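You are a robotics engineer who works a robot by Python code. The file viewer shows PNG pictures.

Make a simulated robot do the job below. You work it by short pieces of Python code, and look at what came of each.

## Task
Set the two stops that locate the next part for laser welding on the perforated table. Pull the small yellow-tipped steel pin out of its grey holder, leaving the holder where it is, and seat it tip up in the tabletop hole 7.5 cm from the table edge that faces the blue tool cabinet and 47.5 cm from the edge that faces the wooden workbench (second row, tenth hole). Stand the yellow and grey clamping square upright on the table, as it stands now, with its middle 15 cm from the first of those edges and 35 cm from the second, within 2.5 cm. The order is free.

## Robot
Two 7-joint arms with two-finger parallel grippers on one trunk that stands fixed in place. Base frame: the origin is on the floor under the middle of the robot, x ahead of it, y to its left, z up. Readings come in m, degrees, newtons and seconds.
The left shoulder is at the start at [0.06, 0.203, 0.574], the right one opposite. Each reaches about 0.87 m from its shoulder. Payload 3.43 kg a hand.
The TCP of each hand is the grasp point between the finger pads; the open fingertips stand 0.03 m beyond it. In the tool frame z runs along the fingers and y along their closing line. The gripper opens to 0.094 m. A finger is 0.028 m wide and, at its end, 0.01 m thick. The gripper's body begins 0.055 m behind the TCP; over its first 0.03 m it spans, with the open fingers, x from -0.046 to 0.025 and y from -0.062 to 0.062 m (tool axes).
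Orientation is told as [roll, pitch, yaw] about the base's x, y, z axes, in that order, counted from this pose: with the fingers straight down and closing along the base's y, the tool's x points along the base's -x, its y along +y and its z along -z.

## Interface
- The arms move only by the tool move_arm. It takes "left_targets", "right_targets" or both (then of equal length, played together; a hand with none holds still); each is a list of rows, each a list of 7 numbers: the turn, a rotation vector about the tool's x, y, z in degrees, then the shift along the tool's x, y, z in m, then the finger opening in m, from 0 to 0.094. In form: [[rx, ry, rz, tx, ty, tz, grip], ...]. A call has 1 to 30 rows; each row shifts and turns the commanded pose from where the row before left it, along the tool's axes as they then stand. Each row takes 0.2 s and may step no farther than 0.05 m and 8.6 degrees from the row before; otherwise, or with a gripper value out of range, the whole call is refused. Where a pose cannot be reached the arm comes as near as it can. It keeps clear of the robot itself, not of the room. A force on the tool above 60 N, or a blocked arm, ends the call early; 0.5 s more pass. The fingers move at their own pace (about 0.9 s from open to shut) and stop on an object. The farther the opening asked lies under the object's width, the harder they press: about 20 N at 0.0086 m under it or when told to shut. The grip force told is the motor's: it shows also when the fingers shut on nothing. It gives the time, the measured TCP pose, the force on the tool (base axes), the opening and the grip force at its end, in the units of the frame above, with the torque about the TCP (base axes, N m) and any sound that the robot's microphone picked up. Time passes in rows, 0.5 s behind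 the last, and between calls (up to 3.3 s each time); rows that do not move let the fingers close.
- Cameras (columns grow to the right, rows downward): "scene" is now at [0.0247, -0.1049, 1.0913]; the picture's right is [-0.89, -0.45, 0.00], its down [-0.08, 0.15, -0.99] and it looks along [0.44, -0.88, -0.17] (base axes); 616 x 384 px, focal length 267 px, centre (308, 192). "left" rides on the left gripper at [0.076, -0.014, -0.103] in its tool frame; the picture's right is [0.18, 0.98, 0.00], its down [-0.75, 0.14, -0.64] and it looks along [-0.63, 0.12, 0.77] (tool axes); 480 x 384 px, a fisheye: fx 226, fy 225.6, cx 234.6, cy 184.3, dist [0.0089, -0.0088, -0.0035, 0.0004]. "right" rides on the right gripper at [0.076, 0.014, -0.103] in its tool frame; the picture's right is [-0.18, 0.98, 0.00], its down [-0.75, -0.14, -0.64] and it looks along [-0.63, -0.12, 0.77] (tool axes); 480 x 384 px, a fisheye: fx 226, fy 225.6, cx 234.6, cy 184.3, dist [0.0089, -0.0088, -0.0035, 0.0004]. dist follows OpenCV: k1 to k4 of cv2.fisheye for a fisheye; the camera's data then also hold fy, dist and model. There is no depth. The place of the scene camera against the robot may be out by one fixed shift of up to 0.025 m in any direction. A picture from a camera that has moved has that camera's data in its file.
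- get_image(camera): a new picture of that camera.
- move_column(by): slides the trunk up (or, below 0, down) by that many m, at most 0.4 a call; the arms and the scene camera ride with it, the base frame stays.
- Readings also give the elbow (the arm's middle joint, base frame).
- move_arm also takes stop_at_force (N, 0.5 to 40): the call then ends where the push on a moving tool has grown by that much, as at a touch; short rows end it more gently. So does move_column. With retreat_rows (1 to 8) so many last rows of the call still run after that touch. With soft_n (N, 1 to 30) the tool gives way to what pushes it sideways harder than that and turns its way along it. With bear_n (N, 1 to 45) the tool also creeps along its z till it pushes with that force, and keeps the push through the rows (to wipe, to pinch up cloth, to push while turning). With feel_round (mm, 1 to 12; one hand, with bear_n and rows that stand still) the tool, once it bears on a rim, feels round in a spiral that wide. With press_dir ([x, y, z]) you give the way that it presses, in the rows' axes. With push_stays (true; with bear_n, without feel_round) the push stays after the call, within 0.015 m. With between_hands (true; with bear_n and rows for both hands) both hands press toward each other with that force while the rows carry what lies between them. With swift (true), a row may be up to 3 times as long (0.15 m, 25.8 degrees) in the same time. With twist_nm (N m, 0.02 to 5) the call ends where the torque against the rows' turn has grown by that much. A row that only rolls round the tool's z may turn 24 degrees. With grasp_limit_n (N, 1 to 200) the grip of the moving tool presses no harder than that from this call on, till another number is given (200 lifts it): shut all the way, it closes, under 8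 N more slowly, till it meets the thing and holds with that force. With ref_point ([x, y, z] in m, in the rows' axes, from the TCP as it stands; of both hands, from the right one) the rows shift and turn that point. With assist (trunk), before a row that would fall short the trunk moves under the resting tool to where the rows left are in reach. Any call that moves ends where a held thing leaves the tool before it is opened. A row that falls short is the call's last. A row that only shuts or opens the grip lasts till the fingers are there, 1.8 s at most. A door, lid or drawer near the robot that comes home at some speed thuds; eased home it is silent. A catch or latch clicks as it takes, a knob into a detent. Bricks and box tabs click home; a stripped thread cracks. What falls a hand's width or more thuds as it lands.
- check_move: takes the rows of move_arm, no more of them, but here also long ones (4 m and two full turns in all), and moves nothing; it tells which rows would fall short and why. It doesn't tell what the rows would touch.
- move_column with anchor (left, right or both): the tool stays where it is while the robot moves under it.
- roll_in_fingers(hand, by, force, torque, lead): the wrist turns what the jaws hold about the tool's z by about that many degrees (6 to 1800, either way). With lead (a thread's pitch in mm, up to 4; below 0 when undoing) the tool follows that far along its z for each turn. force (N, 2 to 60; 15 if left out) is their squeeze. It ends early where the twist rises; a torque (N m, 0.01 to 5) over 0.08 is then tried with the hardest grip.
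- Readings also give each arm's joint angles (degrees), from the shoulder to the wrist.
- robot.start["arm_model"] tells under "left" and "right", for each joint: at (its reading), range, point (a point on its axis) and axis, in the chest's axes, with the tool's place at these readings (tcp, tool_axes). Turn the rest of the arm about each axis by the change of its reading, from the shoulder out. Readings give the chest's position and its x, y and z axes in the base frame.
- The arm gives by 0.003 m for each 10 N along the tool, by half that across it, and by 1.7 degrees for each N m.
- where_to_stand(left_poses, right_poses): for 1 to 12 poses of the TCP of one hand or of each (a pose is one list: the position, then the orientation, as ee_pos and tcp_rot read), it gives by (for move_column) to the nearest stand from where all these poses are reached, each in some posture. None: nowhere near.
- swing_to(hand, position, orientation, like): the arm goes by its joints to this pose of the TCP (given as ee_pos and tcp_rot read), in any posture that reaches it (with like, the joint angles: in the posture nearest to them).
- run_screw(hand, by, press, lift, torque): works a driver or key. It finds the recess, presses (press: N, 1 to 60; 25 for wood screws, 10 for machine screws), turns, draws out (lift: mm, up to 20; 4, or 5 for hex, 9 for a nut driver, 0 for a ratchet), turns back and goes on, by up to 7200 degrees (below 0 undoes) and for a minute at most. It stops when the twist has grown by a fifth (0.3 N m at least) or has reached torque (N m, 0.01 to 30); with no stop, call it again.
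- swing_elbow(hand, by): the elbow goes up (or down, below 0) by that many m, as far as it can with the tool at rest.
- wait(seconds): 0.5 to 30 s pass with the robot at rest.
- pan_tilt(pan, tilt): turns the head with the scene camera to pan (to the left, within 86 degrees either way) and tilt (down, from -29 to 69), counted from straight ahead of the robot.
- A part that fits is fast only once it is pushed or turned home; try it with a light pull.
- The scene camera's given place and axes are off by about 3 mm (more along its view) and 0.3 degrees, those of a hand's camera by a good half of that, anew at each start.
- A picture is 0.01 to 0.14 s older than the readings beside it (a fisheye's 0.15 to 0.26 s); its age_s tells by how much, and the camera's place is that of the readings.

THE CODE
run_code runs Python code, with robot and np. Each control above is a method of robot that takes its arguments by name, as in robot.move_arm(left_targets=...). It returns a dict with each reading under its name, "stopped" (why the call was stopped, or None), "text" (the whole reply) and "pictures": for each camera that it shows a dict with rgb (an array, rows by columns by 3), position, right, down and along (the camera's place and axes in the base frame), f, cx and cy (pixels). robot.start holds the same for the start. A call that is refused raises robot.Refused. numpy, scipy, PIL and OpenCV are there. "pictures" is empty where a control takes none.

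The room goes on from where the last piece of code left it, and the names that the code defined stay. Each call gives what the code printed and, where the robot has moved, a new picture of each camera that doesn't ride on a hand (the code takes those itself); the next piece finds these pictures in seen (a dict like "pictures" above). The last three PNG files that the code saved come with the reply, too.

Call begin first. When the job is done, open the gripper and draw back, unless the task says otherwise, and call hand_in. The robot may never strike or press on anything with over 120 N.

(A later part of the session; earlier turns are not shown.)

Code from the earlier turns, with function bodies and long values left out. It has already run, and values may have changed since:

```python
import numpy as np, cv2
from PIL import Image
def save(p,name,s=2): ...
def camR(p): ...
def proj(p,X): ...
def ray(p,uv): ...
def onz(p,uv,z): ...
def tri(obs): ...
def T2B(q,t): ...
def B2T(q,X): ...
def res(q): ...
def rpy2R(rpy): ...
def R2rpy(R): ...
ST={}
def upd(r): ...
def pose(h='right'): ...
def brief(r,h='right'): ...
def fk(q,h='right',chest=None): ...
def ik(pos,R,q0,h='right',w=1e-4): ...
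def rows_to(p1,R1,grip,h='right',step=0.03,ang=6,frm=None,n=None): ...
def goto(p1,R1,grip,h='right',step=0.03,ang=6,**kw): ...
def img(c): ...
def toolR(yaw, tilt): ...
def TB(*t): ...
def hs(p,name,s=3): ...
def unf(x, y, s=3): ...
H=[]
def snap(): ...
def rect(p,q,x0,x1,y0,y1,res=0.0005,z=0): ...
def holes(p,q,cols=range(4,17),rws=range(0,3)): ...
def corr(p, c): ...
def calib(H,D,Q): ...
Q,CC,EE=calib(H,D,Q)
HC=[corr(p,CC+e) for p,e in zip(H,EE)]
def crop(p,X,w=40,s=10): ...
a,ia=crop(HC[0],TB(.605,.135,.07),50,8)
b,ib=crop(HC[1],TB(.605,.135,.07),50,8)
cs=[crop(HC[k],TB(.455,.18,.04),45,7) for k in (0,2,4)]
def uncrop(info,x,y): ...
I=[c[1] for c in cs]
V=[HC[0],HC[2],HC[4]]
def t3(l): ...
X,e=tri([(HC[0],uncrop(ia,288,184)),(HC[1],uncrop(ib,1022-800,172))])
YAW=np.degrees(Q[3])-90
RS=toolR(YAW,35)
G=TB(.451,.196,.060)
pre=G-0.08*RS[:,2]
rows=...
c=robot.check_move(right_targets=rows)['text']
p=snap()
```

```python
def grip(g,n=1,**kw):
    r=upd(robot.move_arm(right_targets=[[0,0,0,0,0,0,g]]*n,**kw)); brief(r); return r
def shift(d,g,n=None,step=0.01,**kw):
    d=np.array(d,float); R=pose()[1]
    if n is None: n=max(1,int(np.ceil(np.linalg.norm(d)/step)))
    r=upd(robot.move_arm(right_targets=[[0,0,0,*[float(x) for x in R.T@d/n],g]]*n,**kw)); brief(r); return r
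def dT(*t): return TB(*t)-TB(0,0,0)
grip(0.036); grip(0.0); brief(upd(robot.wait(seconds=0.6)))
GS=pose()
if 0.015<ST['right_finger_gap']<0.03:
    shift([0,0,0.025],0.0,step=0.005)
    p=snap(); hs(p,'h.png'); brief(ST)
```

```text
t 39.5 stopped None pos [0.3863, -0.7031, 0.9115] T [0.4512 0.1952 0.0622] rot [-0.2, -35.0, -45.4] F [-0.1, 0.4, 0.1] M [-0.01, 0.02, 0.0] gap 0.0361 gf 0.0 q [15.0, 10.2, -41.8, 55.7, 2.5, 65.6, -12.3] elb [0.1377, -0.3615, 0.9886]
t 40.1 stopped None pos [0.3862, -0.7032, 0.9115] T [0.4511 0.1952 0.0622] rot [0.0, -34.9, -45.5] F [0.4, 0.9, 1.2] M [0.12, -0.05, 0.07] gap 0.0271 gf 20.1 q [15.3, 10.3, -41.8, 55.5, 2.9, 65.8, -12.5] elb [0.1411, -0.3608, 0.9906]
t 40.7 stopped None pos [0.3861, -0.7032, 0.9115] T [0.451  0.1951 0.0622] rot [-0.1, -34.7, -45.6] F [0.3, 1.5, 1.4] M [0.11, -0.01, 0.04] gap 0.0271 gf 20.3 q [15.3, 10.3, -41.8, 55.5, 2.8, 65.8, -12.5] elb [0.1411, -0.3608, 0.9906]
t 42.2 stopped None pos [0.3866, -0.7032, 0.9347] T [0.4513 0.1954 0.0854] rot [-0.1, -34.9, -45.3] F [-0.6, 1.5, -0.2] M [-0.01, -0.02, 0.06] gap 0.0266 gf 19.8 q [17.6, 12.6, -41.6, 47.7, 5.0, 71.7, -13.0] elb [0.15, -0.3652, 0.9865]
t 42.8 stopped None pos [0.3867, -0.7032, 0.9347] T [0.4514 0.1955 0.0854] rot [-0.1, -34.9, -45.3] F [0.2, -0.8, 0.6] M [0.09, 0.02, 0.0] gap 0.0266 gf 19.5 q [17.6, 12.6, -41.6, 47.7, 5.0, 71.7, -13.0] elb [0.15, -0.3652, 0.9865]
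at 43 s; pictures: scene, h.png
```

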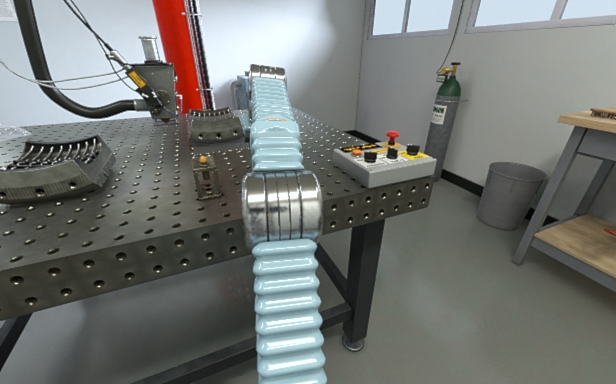

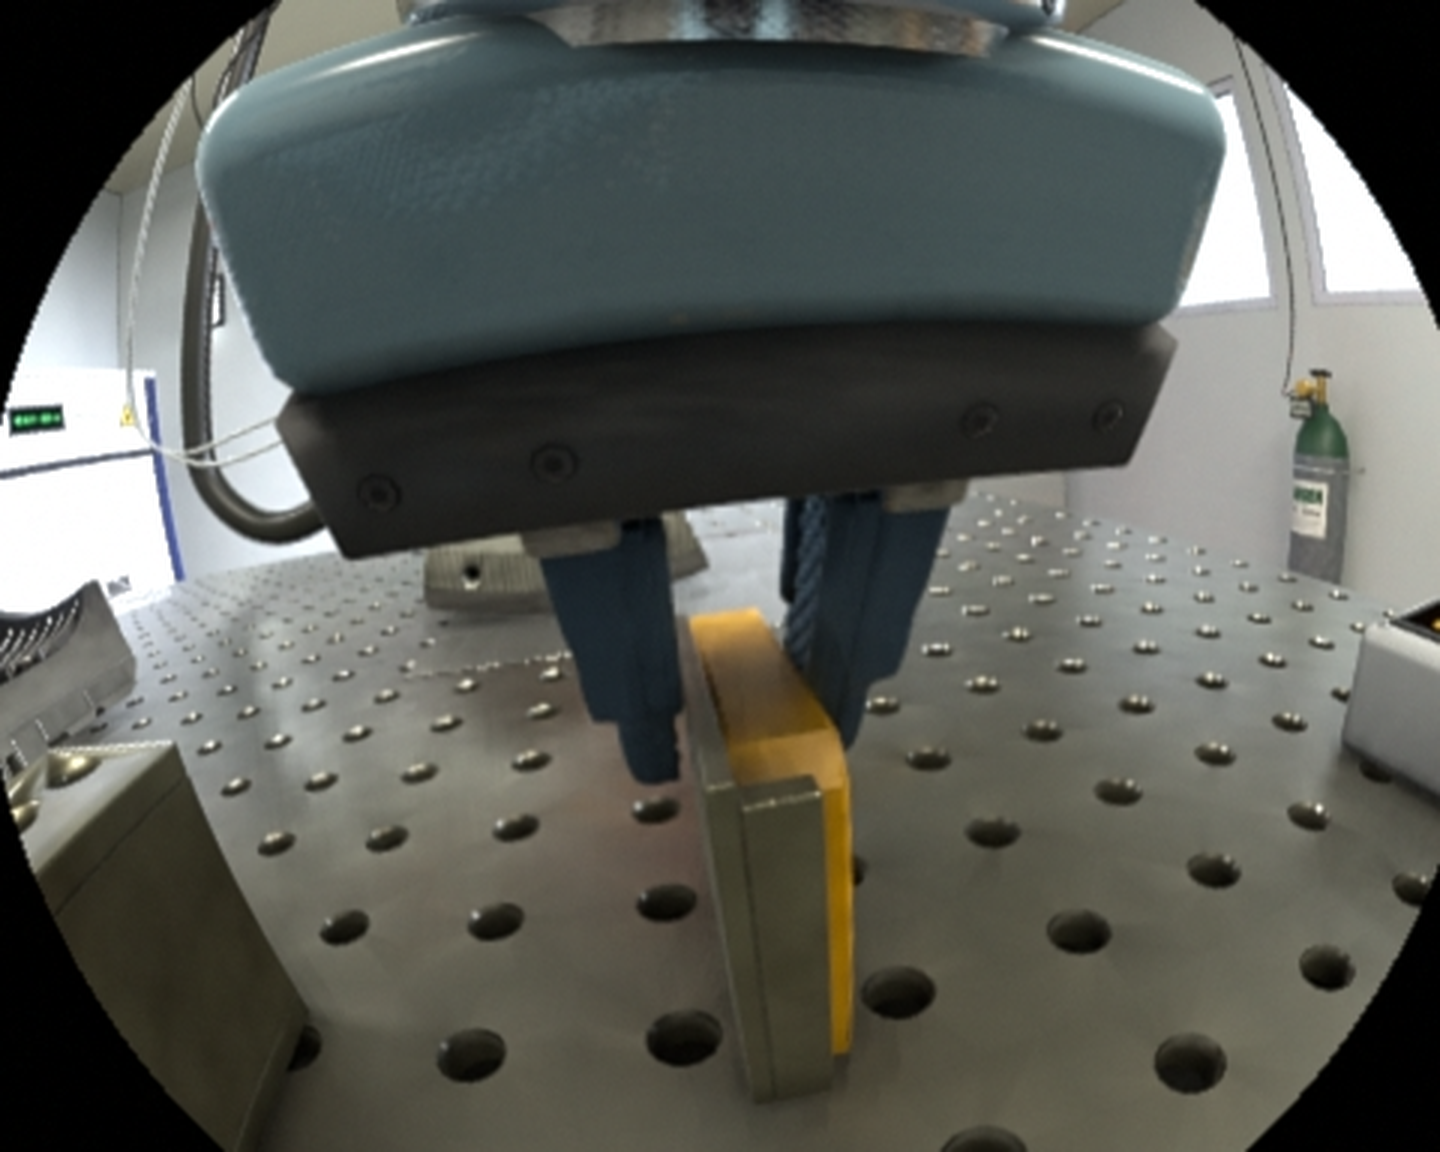

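```python
r=upd(robot.wait(seconds=1.0)); print(r['text'])
p=img('right'); pc=corr(p,CC)
a,ia2=crop(pc,pose()[0],55,10)
Image.fromarray(a).save('c.png')
print(B2T(Q,onz(pc,unf(755,1103),Q[2])),B2T(Q,onz(pc,unf(832,1090),Q[2])))
pc=corr(H[-2],CC)
print(B2T(Q,onz(pc,unf(742,1037),Q[2])),B2T(Q,onz(pc,unf(828,1024),Q[2])))
```

```text
time: 43.8
left_ee_pos: [0.4265, 0.202, 0.9782]
left_tcp_rot: [0.0, 0.3, 0.3]
left_wrist_force: [0.2, -0.1, -0.5]
left_mean force: [-0.13, 0.21, -0.21]
left_moment: [-0.01, -0.02, 0.0]
left_finger_gap: 0.0939
left_grip_force: 0.1
left_joint angles: [-27.6, 13.1, -4.2, 58.6, -19.2, 115.5, 16.6]
left_elbow: [0.1611, 0.2695, 1.0158]
right_ee_pos: [0.3867, -0.7032, 0.9347]
right_tcp_rot: [-0.1, -34.9, -45.3]
right_wrist_force: [1.1, 0.4, -0.1]
right_mean force: [0.28, 0.44, 0.85]
right_moment: [-0.05, 0.01, 0.04]
right_finger_gap: 0.0266
right_grip_force: 20.3
right_joint angles: [17.6, 12.6, -41.6, 47.7, 5.0, 71.7, -13.0]
right_elbow: [0.15, -0.3652, 0.9865]
trunk travel left (down, up): [-0.249, 0.001]
chest position: [0.0013, -0.0006, 0.6925]
chest axes: [[1.0, 0.0, -0.0018], [0.0, 1.0, 0.001], [0.0018, -0.001, 1.0]]
head pan, tilt: [-68.1, 28.1]
[[0.46463363 0.15337142 0.        ]] [[0.44888418 0.15248502 0.        ]]
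[[0.46206999 0.15350124 0.        ]] [[0.44651724 0.15247117 0.        ]]
at 44 s; pictures: scene, c.png
```

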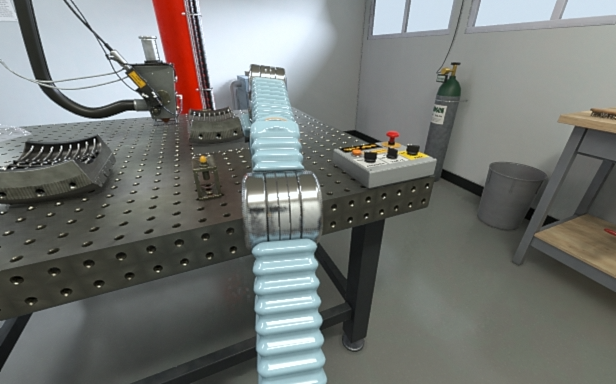

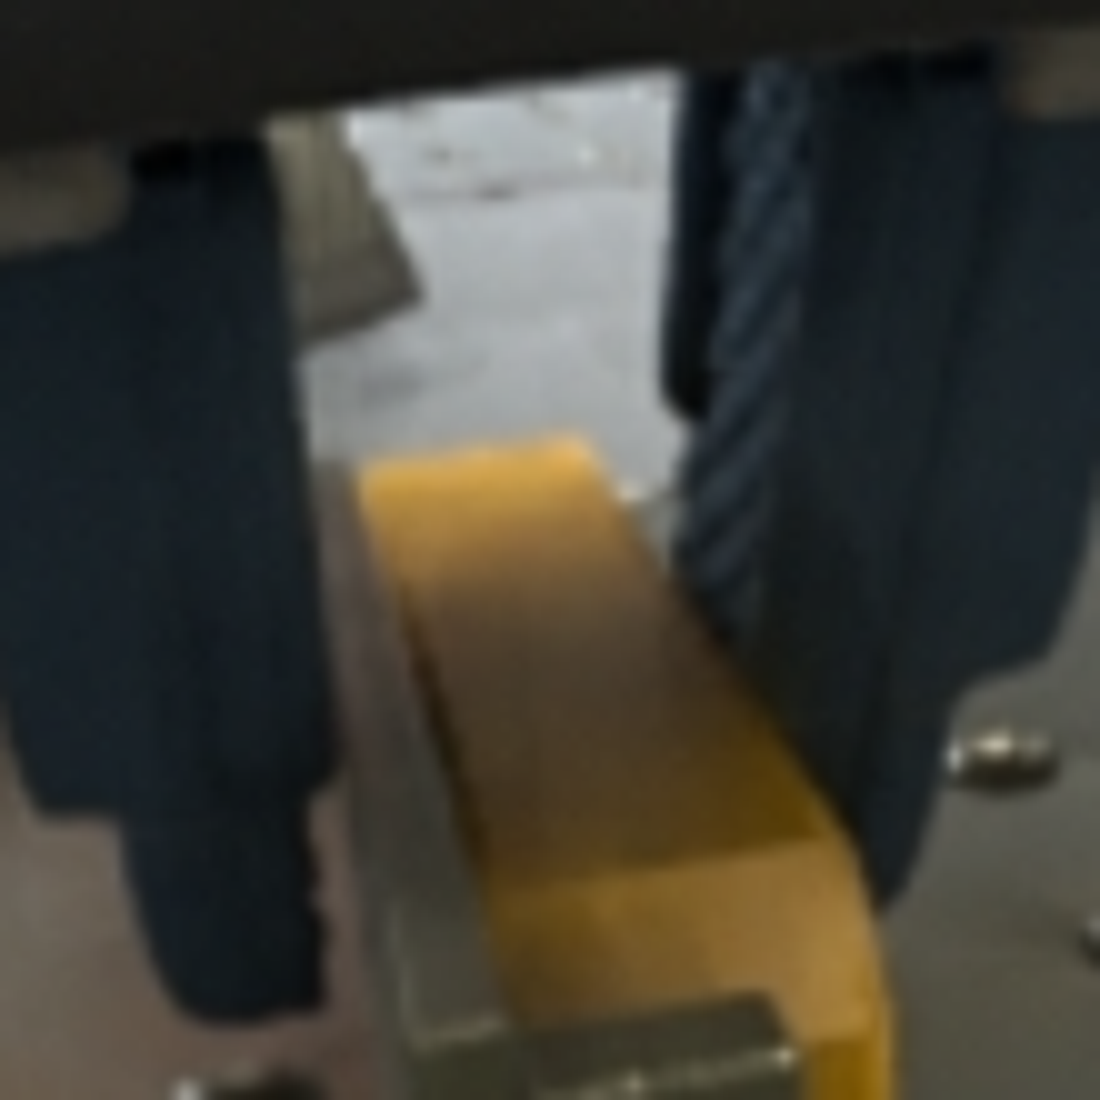

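```python
grip(0.06); 
shift(-0.05*RS[:,2],0.06)
tgt=TB(.38,.13,.125); R=toolR(YAW+40,35)
c=robot.check_move(right_targets=rows_to(tgt,R,0.094))['text']; print(c)
if 'every row' in c:
    goto(tgt,R,0.094); p=snap(); hs(p,'h.png')
```

```text
t 44.6 stopped None pos [0.3862, -0.7034, 0.9345] T [0.4509 0.1953 0.0852] rot [-0.4, -35.2, -45.3] F [-0.3, -0.5, -1.0] M [-0.01, -0.01, -0.01] gap 0.0599 gf 0.0 q [17.0, 12.1, -41.7, 48.6, 4.4, 70.8, -12.8] elb [0.1487, -0.3674, 0.9853]
t 46.3 stopped None pos [0.3677, -0.6825, 0.9778] T [0.4526 0.1674 0.1285] rot [-0.5, -35.2, -45.3] F [-0.4, -1.1, -0.3] M [0.04, 0.0, 0.02] gap 0.0599 gf 0.1 q [14.4, 9.5, -41.5, 44.0, 1.1, 77.6, -11.4] elb [0.1365, -0.3584, 0.9912]
right hand would fall short: row 7 (row 7: the arm is stretched; short by 0.012 m and 6.0 degrees; no clear posture reaches the last pose from here; it does with the tool turned by [-24.0, 2.0, -17.0] degrees about the base axes; with assist the robot looks for a place from which the rows are in reach)
at 46 s; pictures: scene
```

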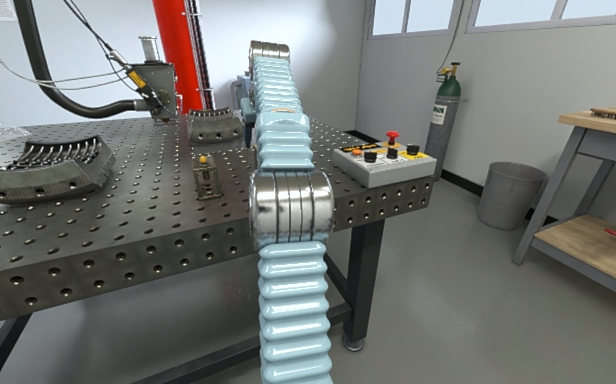

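```python
for t,dy,tl in [((.41,.13,.13),35,42),((.41,.11,.13),30,40),((.40,.10,.13),25,38)]:
    tgt=TB(*t); R=toolR(YAW+dy,tl)
    c=robot.check_move(right_targets=rows_to(tgt,R,0.094))['text']; print(c)
    if 'every row' in c:
        goto(tgt,R,0.094); p=snap(); hs(p,'h.png'); break
```

```text
every row is in reach
t 48.1 stopped None pos [0.3076, -0.6856, 0.9785] T [0.4078 0.1272 0.1292] rot [0.1, -42.1, -9.6] F [0.6, -1.1, 0.4] M [-0.01, 0.01, 0.02] gap 0.0935 gf 0.1 q [41.4, 10.2, -39.5, 40.4, 41.7, 92.5, -59.5] elb [0.1114, -0.3869, 0.9798]
at 49 s; pictures: scene, h.png
```

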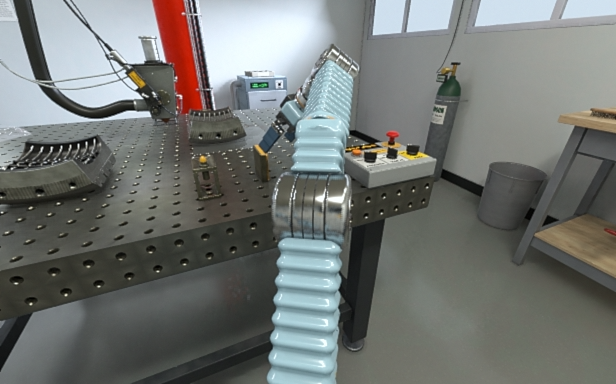

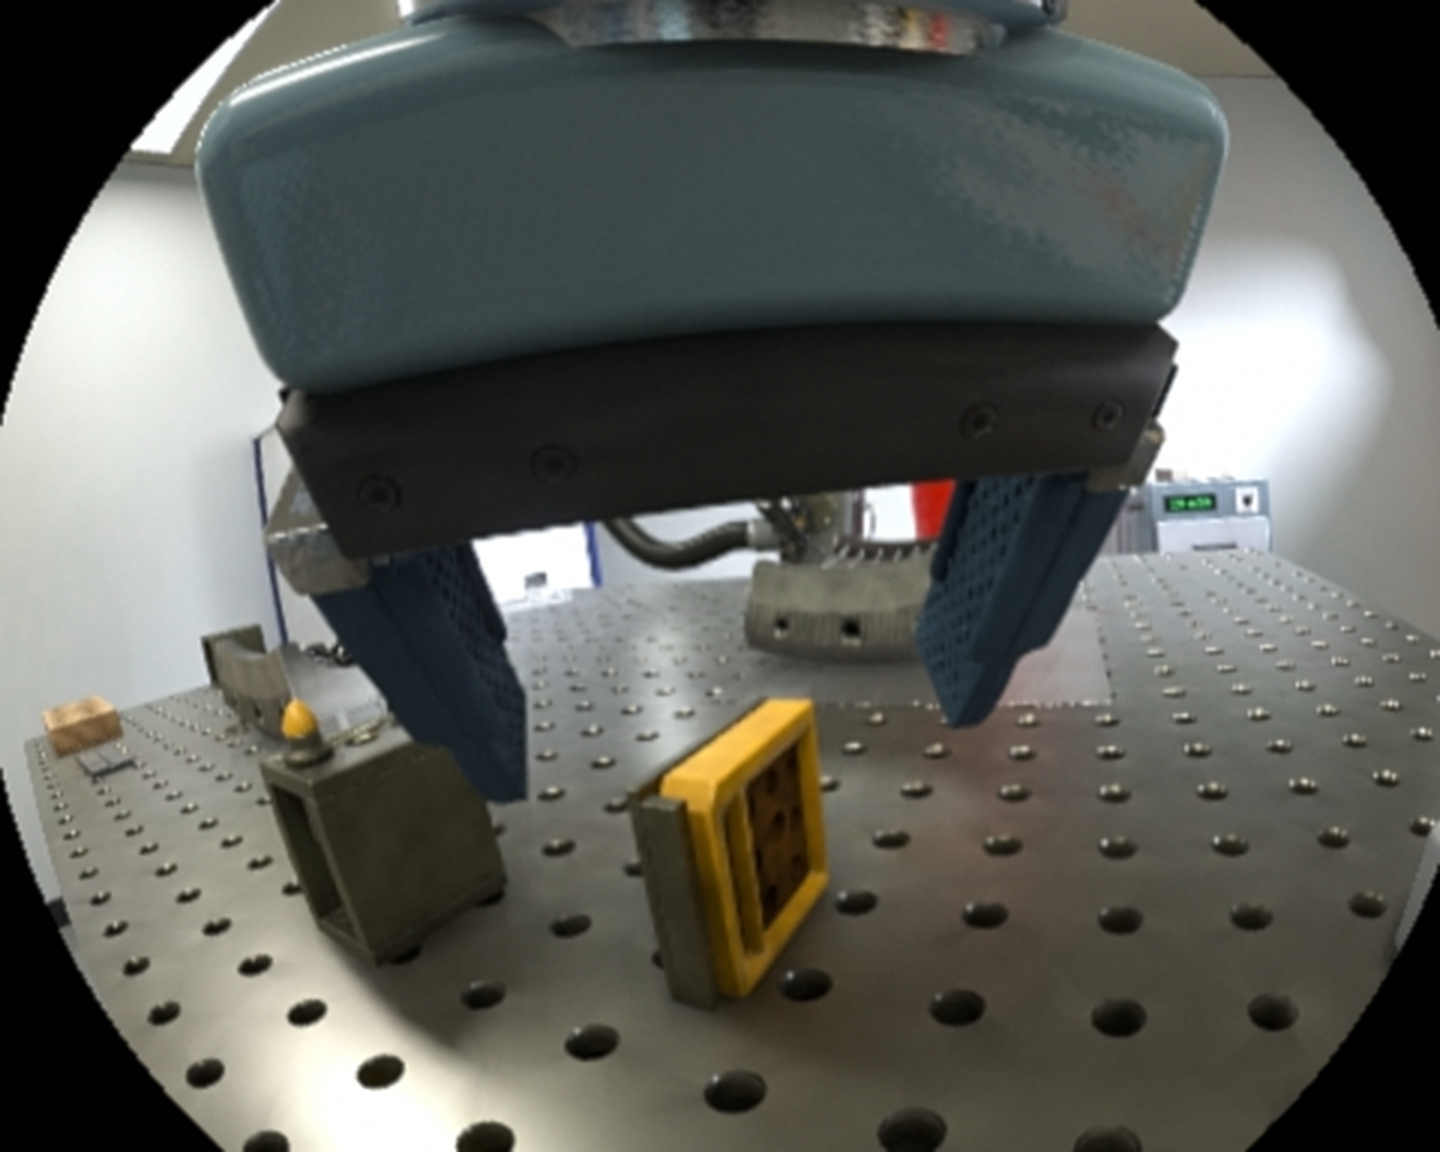

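```python
pc=corr(H[-1],CC); H8=H[-1]
a,ia2=crop(pc,TB(.44,.19,.04),60,10)
Image.fromarray(a).save('c.png')
def onx(p,uv,x):
    d=ray(p,uv); o=B2T(Q,p['position'])[0]; dd=B2T(Q,p['position']+d)[0]-o; return (o+dd*(x-o[0])/dd[0]).round(4)
for uv in [(675,1000),(712,1008),(743,997),(828,885)]: print(B2T(Q,onz(pc,unf(*uv),Q[2])).round(4))
for uv in [(717,783),(812,705),(743,997),(828,885)]: print(onx(pc,unf(*uv),0.438))
```

```text
[[0.4638 0.1542 0.    ]]
[[0.4503 0.1552 0.    ]]
[[0.4434 0.1636 0.    ]]
[[0.4411 0.2356 0.    ]]
[0.438  0.1592 0.082 ]
[0.438  0.229  0.0805]
[0.438  0.1552 0.0089]
[0.438  0.2282 0.0052]
at 49 s; pictures: c.png
```

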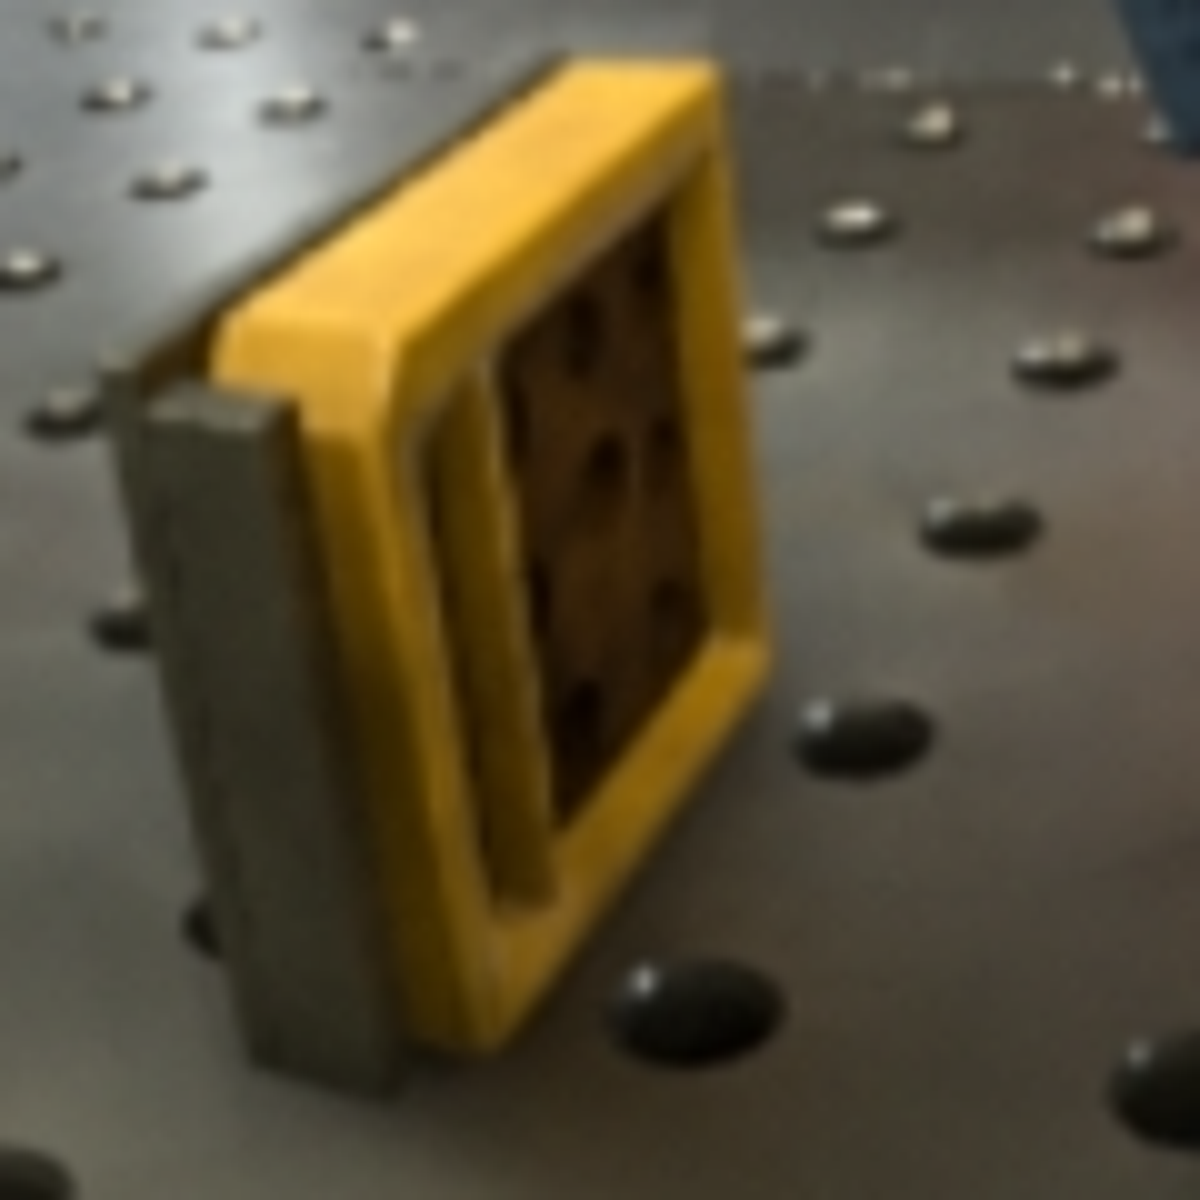

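```python
def ony(p,uv,y):
    d=ray(p,uv); o=B2T(Q,p['position'])[0]; dd=B2T(Q,p['position']+d)[0]-o; return (o+dd*(y-o[1])/dd[1]).round(4)
pg=corr(H[6],CC); print(B2T(Q,pg['position']))
for uv in [(822,580),(835,620),(845,760),(850,880),(848,985)]: print(ony(pg,unf(*uv),0.163))
for uv in [(678,612),(712,850),(742,1037)]: print(ony(pg,unf(*uv),0.153))
goto(TB(.452,.13,.14),RS,0.06)
r=grip(0.0); print(r['text']); r=grip(0.0,3)
p=snap(); hs(p,'h.png')
```

```text
[[0.4651305  0.07335551 0.1025503 ]]
[0.4413 0.163  0.0791]
[0.4398 0.163  0.0729]
[0.4394 0.163  0.0498]
[0.4391 0.163  0.0254]
[ 0.4398  0.163  -0.0024]
[0.4623 0.153  0.0801]
[0.4622 0.153  0.0446]
[0.4621 0.153  0.0006]
t 50.5 stopped None pos [0.3427, -0.6566, 0.9886] T [0.4531 0.1314 0.1393] rot [0.1, -34.9, -45.4] F [0.7, 0.4, -0.2] M [0.0, 0.0, 0.0] gap 0.06 gf 0.1 q [14.5, 1.4, -30.7, 51.5, -10.1, 77.4, -6.6] elb [0.0922, -0.3458, 1.0081]
t 51.5 stopped None pos [0.3426, -0.6563, 0.9887] T [0.4533 0.1312 0.1394] rot [0.2, -34.7, -45.4] F [0.2, 0.1, -0.4] M [0.0, 0.01, 0.07] gap 0.0 gf 15.2 q [14.5, 1.5, -30.8, 51.2, -10.0, 77.8, -6.6] elb [0.0952, -0.3466, 1.0045]
time: 51.5
left_ee_pos: [0.4265, 0.202, 0.9782]
left_tcp_rot: [0.0, 0.3, 0.3]
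left_wrist_force: [0.3, -0.4, -0.4]
left_mean force: [-0.08, -0.1, 0.27]
left_moment: [-0.03, 0.0, -0.01]
left_finger_gap: 0.0939
left_grip_force: 0.0
left_joint angles: [-27.6, 13.1, -4.2, 58.6, -19.2, 115.5, 16.6]
left_elbow: [0.1606, 0.2666, 1.0158]
right_ee_pos: [0.3426, -0.6563, 0.9887]
right_tcp_rot: [0.2, -34.7, -45.4]
right_wrist_force: [0.2, 0.1, -0.4]
right_mean force: [-0.28, 0.05, 0.0]
right_moment: [0.0, 0.01, 0.07]
right_finger_gap: 0.0
right_grip_force: 15.2
right_joint angles: [14.5, 1.5, -30.8, 51.2, -10.0, 77.8, -6.6]
right_elbow: [0.0952, -0.3466, 1.0045]
right joints allow a turn about the tool's z of: [180.0, -160.0]
trunk travel left (down, up): [-0.249, 0.001]
chest position: [0.0011, -0.0005, 0.6925]
chest axes: [[1.0, 0.0, -0.0016], [0.0, 1.0, 0.0009], [0.0016, -0.0009, 1.0]]
head pan, tilt: [-68.1, 28.1]
t 52.2 stopped None pos [0.3427, -0.6563, 0.9887] T [0.4533 0.1312 0.1394] rot [0.2, -34.7, -45.4] F [0.6, -0.2, -0.2] M [0.02, -0.03, 0.0] gap 0.0 gf 15.8 q [14.5, 1.5, -30.8, 51.2, -10.0, 77.8, -6.6] elb [0.0952, -0.3466, 1.0045]
at 53 s; pictures: scene, h.png
```

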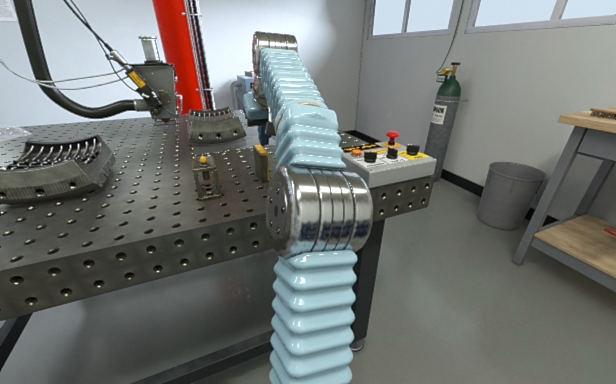

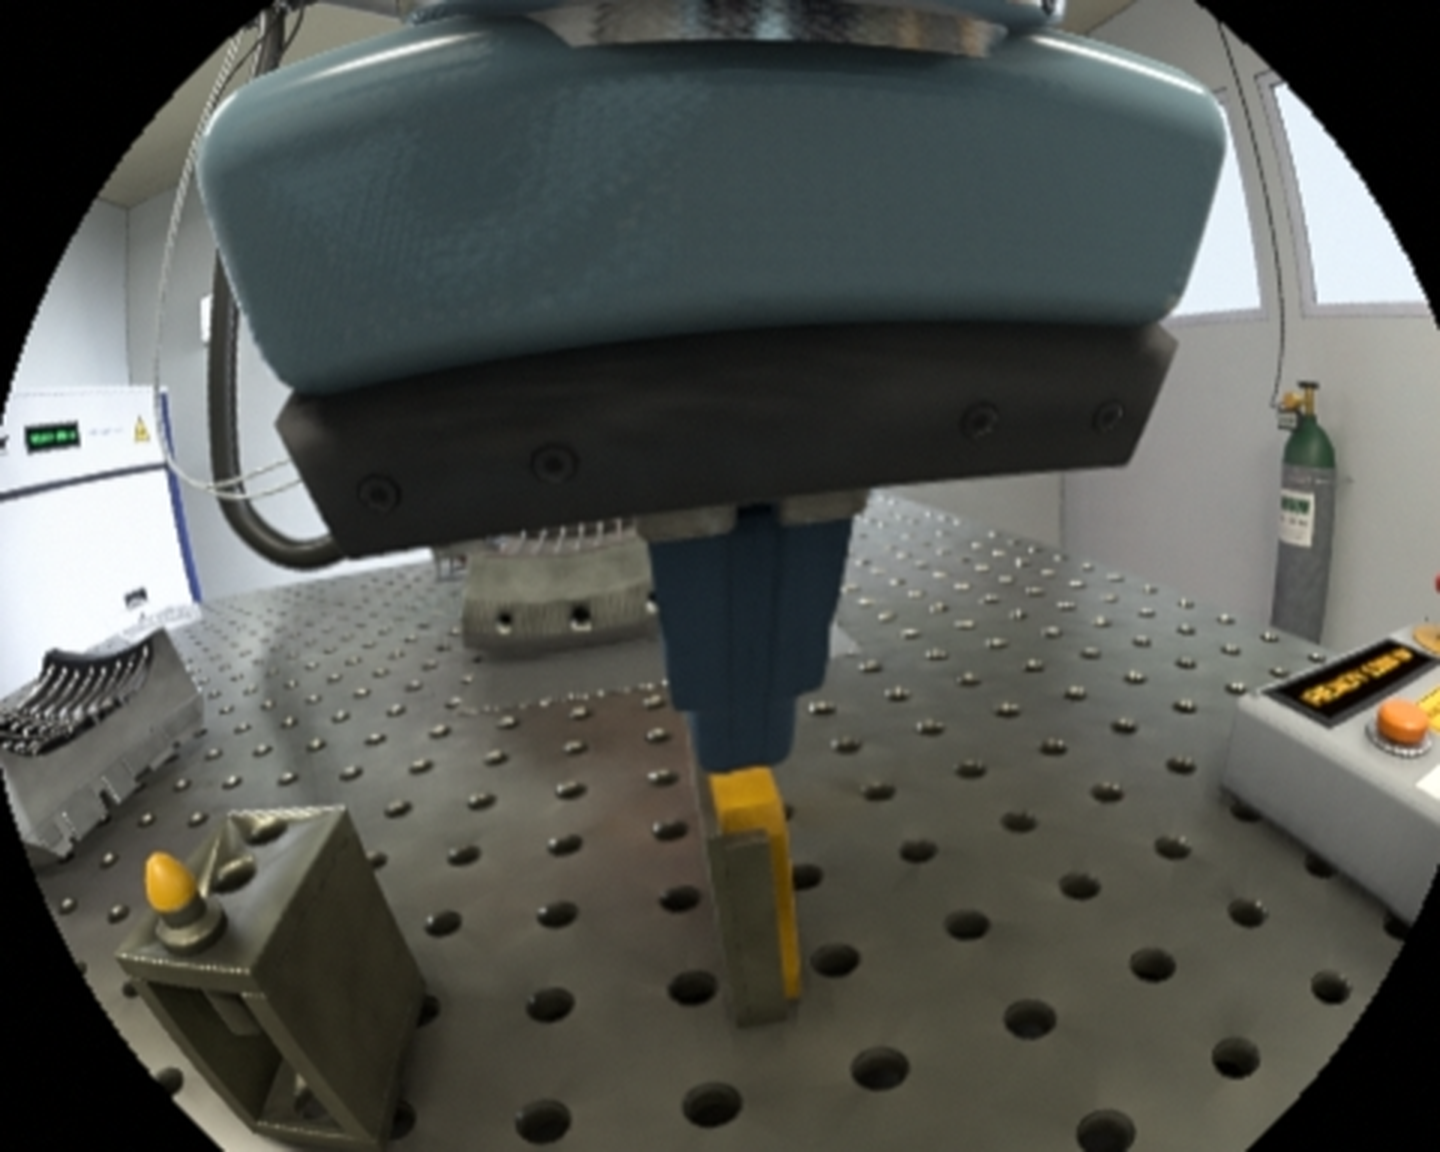

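```python
grip(0.06)
G=TB(.4525,.195,.056)
goto(G-0.07*RS[:,2],RS,0.06)
r=goto(G,RS,0.06,step=0.01,stop_at_force=6)
pa=snap()
grip(0.036); r=grip(0.0); r=grip(0.0,3); print(r['right_mean force'])
pb=snap()
r=shift([0,0,0.008],0.0,step=0.002); print(r['text'][-400:])
pcx=snap(); print(ST['right_mean force'],ST['right_finger_gap'])
m=[np.array(Image.fromarray(x['rgb'][::-1,::-1][140:384,170:330]).resize((640,976),Image.BICUBIC)) for x in (pa,pb,pcx)]
Image.fromarray(np.hstack(m)).save('c.png')
```

```text
t 53.8 stopped None pos [0.3424, -0.6561, 0.9886] T [0.4533 0.1309 0.1393] rot [-0.1, -35.0, -45.4] F [0.0, 0.3, -0.3] M [0.0, -0.01, -0.01] gap 0.0597 gf 0.0 q [14.2, 1.1, -30.6, 51.9, -10.6, 77.2, -6.4] elb [0.0924, -0.3453, 1.0048]
t 54.7 stopped None pos [0.3597, -0.674, 0.9619] T [0.4529 0.1558 0.1126] rot [0.1, -35.1, -44.7] F [-0.4, 0.2, -0.6] M [0.0, -0.02, -0.04] gap 0.0597 gf 0.0 q [16.9, 4.2, -32.2, 53.1, -6.0, 73.1, -8.8] elb [0.1074, -0.3513, 1.0015]
t 57.9 stopped None pos [0.384, -0.7026, 0.9069] T [0.4499 0.1932 0.0576] rot [0.1, -34.9, -45.2] F [0.1, -0.2, 0.3] M [-0.01, -0.02, -0.01] gap 0.0597 gf 0.1 q [16.2, 9.5, -40.0, 57.0, 1.9, 64.9, -12.3] elb [0.1306, -0.36, 0.9895]
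t 59.1 stopped None pos [0.3843, -0.703, 0.9068] T [0.4499 0.1937 0.0575] rot [0.1, -34.8, -45.3] F [0.1, -0.5, 0.3] M [-0.01, -0.01, 0.03] gap 0.0357 gf 0.1 q [16.4, 9.7, -39.9, 56.7, 2.0, 65.0, -12.4] elb [0.132, -0.3579, 0.9879]
t 59.6 stopped None pos [0.3844, -0.7028, 0.907] T [0.4501 0.1936 0.0577] rot [0.1, -34.7, -45.3] F [0.7, 1.9, 0.8] M [0.06, -0.01, -0.01] gap 0.0271 gf 20.2 q [16.5, 9.8, -39.9, 56.6, 2.1, 65.2, -12.4] elb [0.1377, -0.362, 0.9898]
t 60.3 stopped None pos [0.3843, -0.7029, 0.907] T [0.4499 0.1936 0.0577] rot [0.1, -34.7, -45.4] F [1.5, 1.0, 0.6] M [-0.09, -0.11, 0.02] gap 0.0271 gf 20.4 q [16.6, 9.8, -39.9, 56.5, 2.2, 65.2, -12.4] elb [0.1377, -0.362, 0.9898]
[1.31, 1.49, 0.6]
t 62.2 stopped None pos [0.3866, -0.7031, 0.9119] T [0.4514 0.1954 0.0626] rot [0.1, -34.6, -45.3] F [-0.1, -0.4, -8.1] M [0.01, -0.02, 0.0] gap 0.0271 gf 19.7 q [16.9, 10.3, -39.9, 54.6, 2.5, 66.7, -12.4] elb [0.138, -0.3635, 0.9888]
er_gap: 0.0271
right_grip_force: 19.7
right_joint angles: [16.9, 10.3, -39.9, 54.6, 2.5, 66.7, -12.4]
right_elbow: [0.138, -0.3635, 0.9888]
right joints allow a turn about the tool's z of: [190.0, -160.0]
trunk travel left (down, up): [-0.249, 0.001]
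chest position: [0.0002, -0.0007, 0.6921]
chest axes: [[1.0, 0.0, -0.0022], [0.0, 1.0, 0.0018], [0.0022, -0.0018, 1.0]]
head pan, tilt: [-68.1, 28.1]
[-0.07, -0.34, -7.37] 0.0271
at 63 s; pictures: scene, c.png
```

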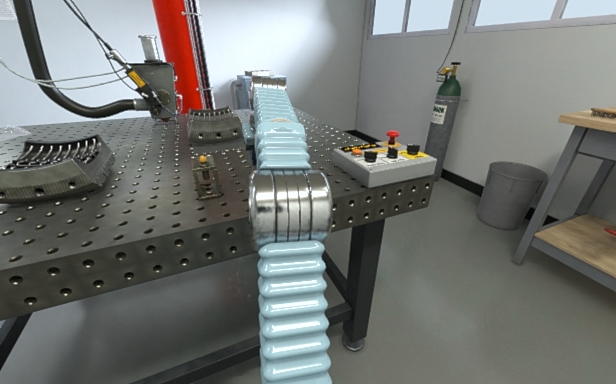

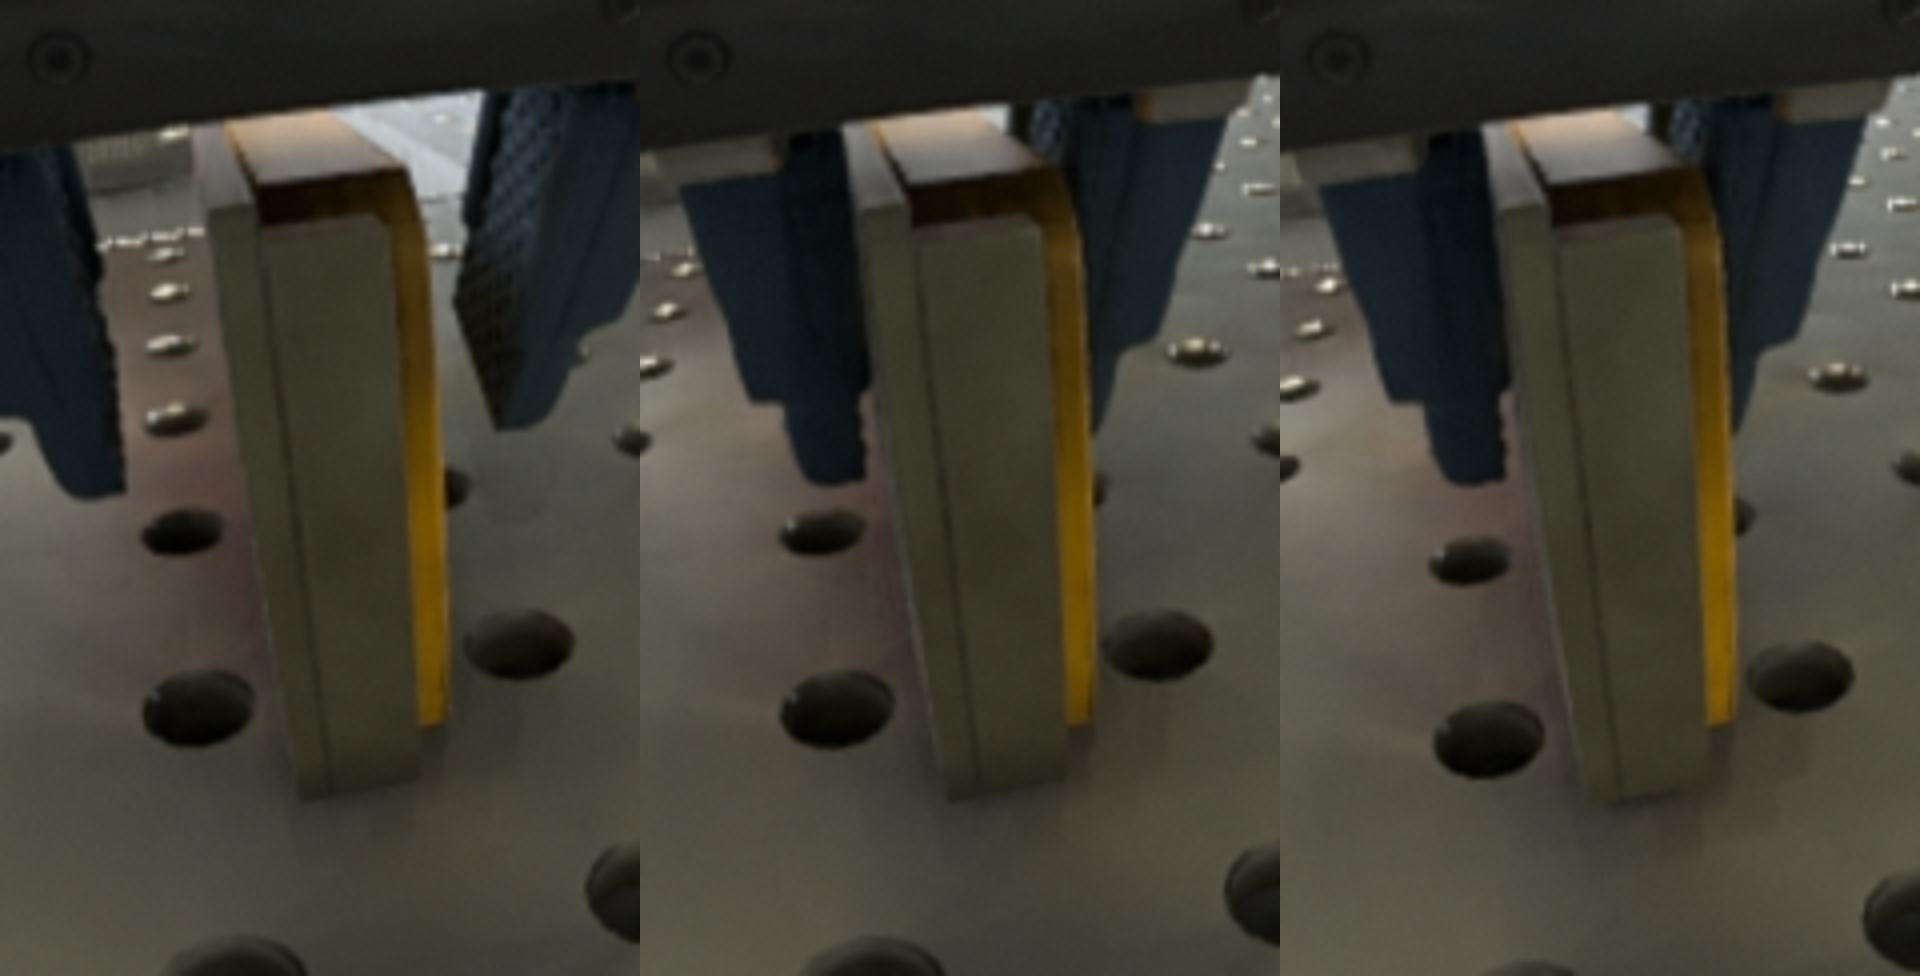

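```python
shift([0,0,0.003],0.0,step=0.001)
def strip(ps,name='c.png'):
    m=[np.array(Image.fromarray(x['rgb'][::-1,::-1][140:384,170:330]).resize((640,976),Image.BICUBIC)) for x in ps]
    Image.fromarray(np.hstack(m)).save(name)
pa=snap(); print(ST['right_mean force'])
if ST['right_mean force'][2]<-6:
    shift(dT(-.051,-.023,0),0.0,step=0.004,stop_at_force=5)
pb=snap(); print(ST['right_mean force'])
strip([pa,pb])
```

```text
t 64.5 stopped None pos [0.3857, -0.7035, 0.9176] T [0.4505 0.195  0.0683] rot [0.1, -34.8, -45.4] F [0.1, 0.4, -8.3] M [-0.03, 0.02, 0.0] gap 0.0271 gf 19.6 q [17.4, 10.7, -39.8, 53.1, 3.1, 67.9, -12.7] elb [0.1369, -0.3614, 0.9865]
[0.01, -0.26, -7.8]
t 68.2 stopped None pos [0.3345, -0.7231, 0.9152] T [0.4004 0.1728 0.0659] rot [0.1, -34.8, -45.4] F [-0.1, 1.3, -7.5] M [0.02, -0.01, -0.02] gap 0.0271 gf 20.0 q [22.1, 7.3, -40.7, 55.9, 6.5, 67.7, -19.3] elb [0.1152, -0.3646, 0.992]
[-0.16, -0.01, -8.19]
at 69 s; pictures: scene, c.png
```

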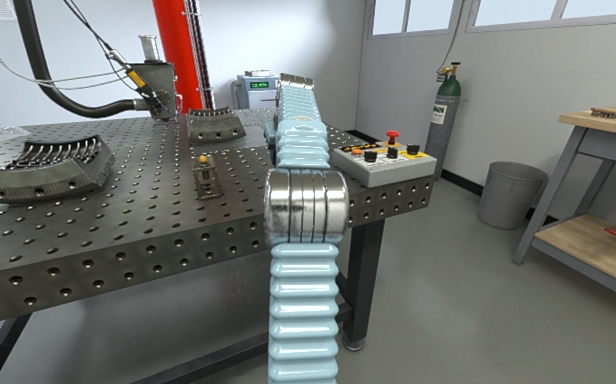

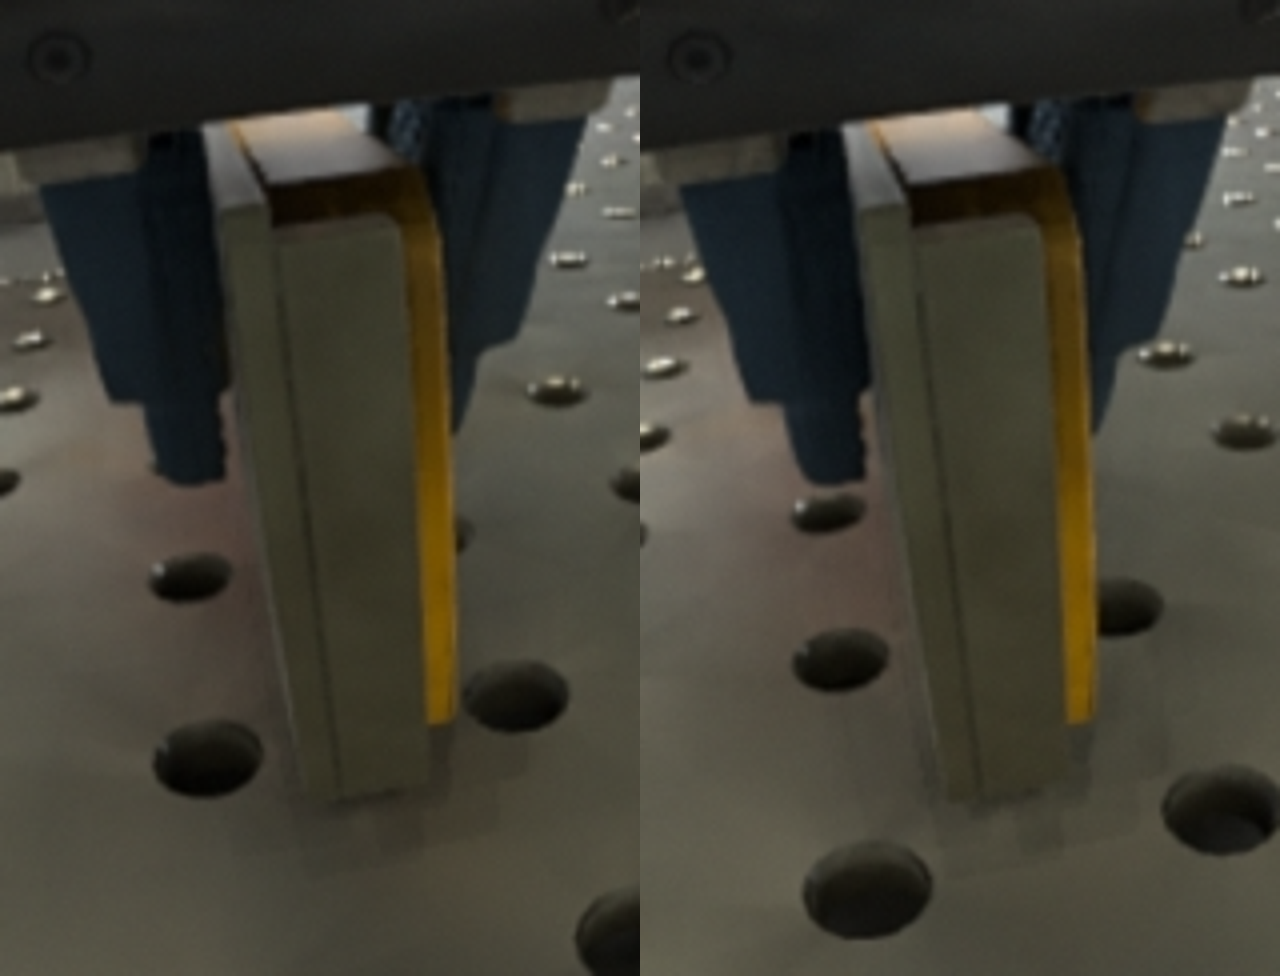

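```python
cur=B2T(Q,pose()[0])[0]
shift(dT(.349-cur[0],.149-cur[1],0.001),0.0,step=0.004,stop_at_force=5)
pa=snap(); print(ST['right_mean force'])
r=shift([0,0,-0.014],0.0,step=0.001,stop_at_force=7)
pb=snap(); print(ST['right_mean force']); brief(ST)
strip([pa,pb])
```

```text
t 72.2 stopped None pos [0.2815, -0.7404, 0.919] T [0.3506 0.1476 0.0697] rot [0.1, -34.8, -45.4] F [-0.2, 0.7, -6.8] M [-0.02, 0.0, 0.0] gap 0.0271 gf 19.9 q [29.1, 6.1, -42.7, 55.3, 13.5, 70.0, -27.8] elb [0.1026, -0.367, 0.9913]
[-0.16, 0.34, -7.49]
t 76.5 stopped stopped in row 14 (right hand): the force on the tool changed by as much as was asked; the commanded pose now lies on the row's line, as far along as the tool got pos [0.2811, -0.7412, 0.9067] T [0.3498 0.1479 0.0574] rot [0.0, -34.8, -45.4] F [-1.1, -1.4, -6.3] M [-0.02, 0.03, -0.03] gap 0.0271 gf 20.4 q [28.0, 4.8, -42.2, 59.3, 11.8, 66.9, -27.5] elb [0.0984, -0.3593, 0.9962]
[-0.25, -0.09, -6.6]
t 77.1 stopped None pos [0.2815, -0.7409, 0.9068] T [0.3503 0.148  0.0575] rot [0.1, -34.8, -45.4] F [-0.9, -0.3, -6.8] M [-0.01, -0.01, 0.02] gap 0.0271 gf 19.9 q [28.0, 4.8, -42.2, 59.3, 11.8, 66.9, -27.5] elb [0.0979, -0.3645, 0.9958]
at 77 s; pictures: scene, c.png
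```

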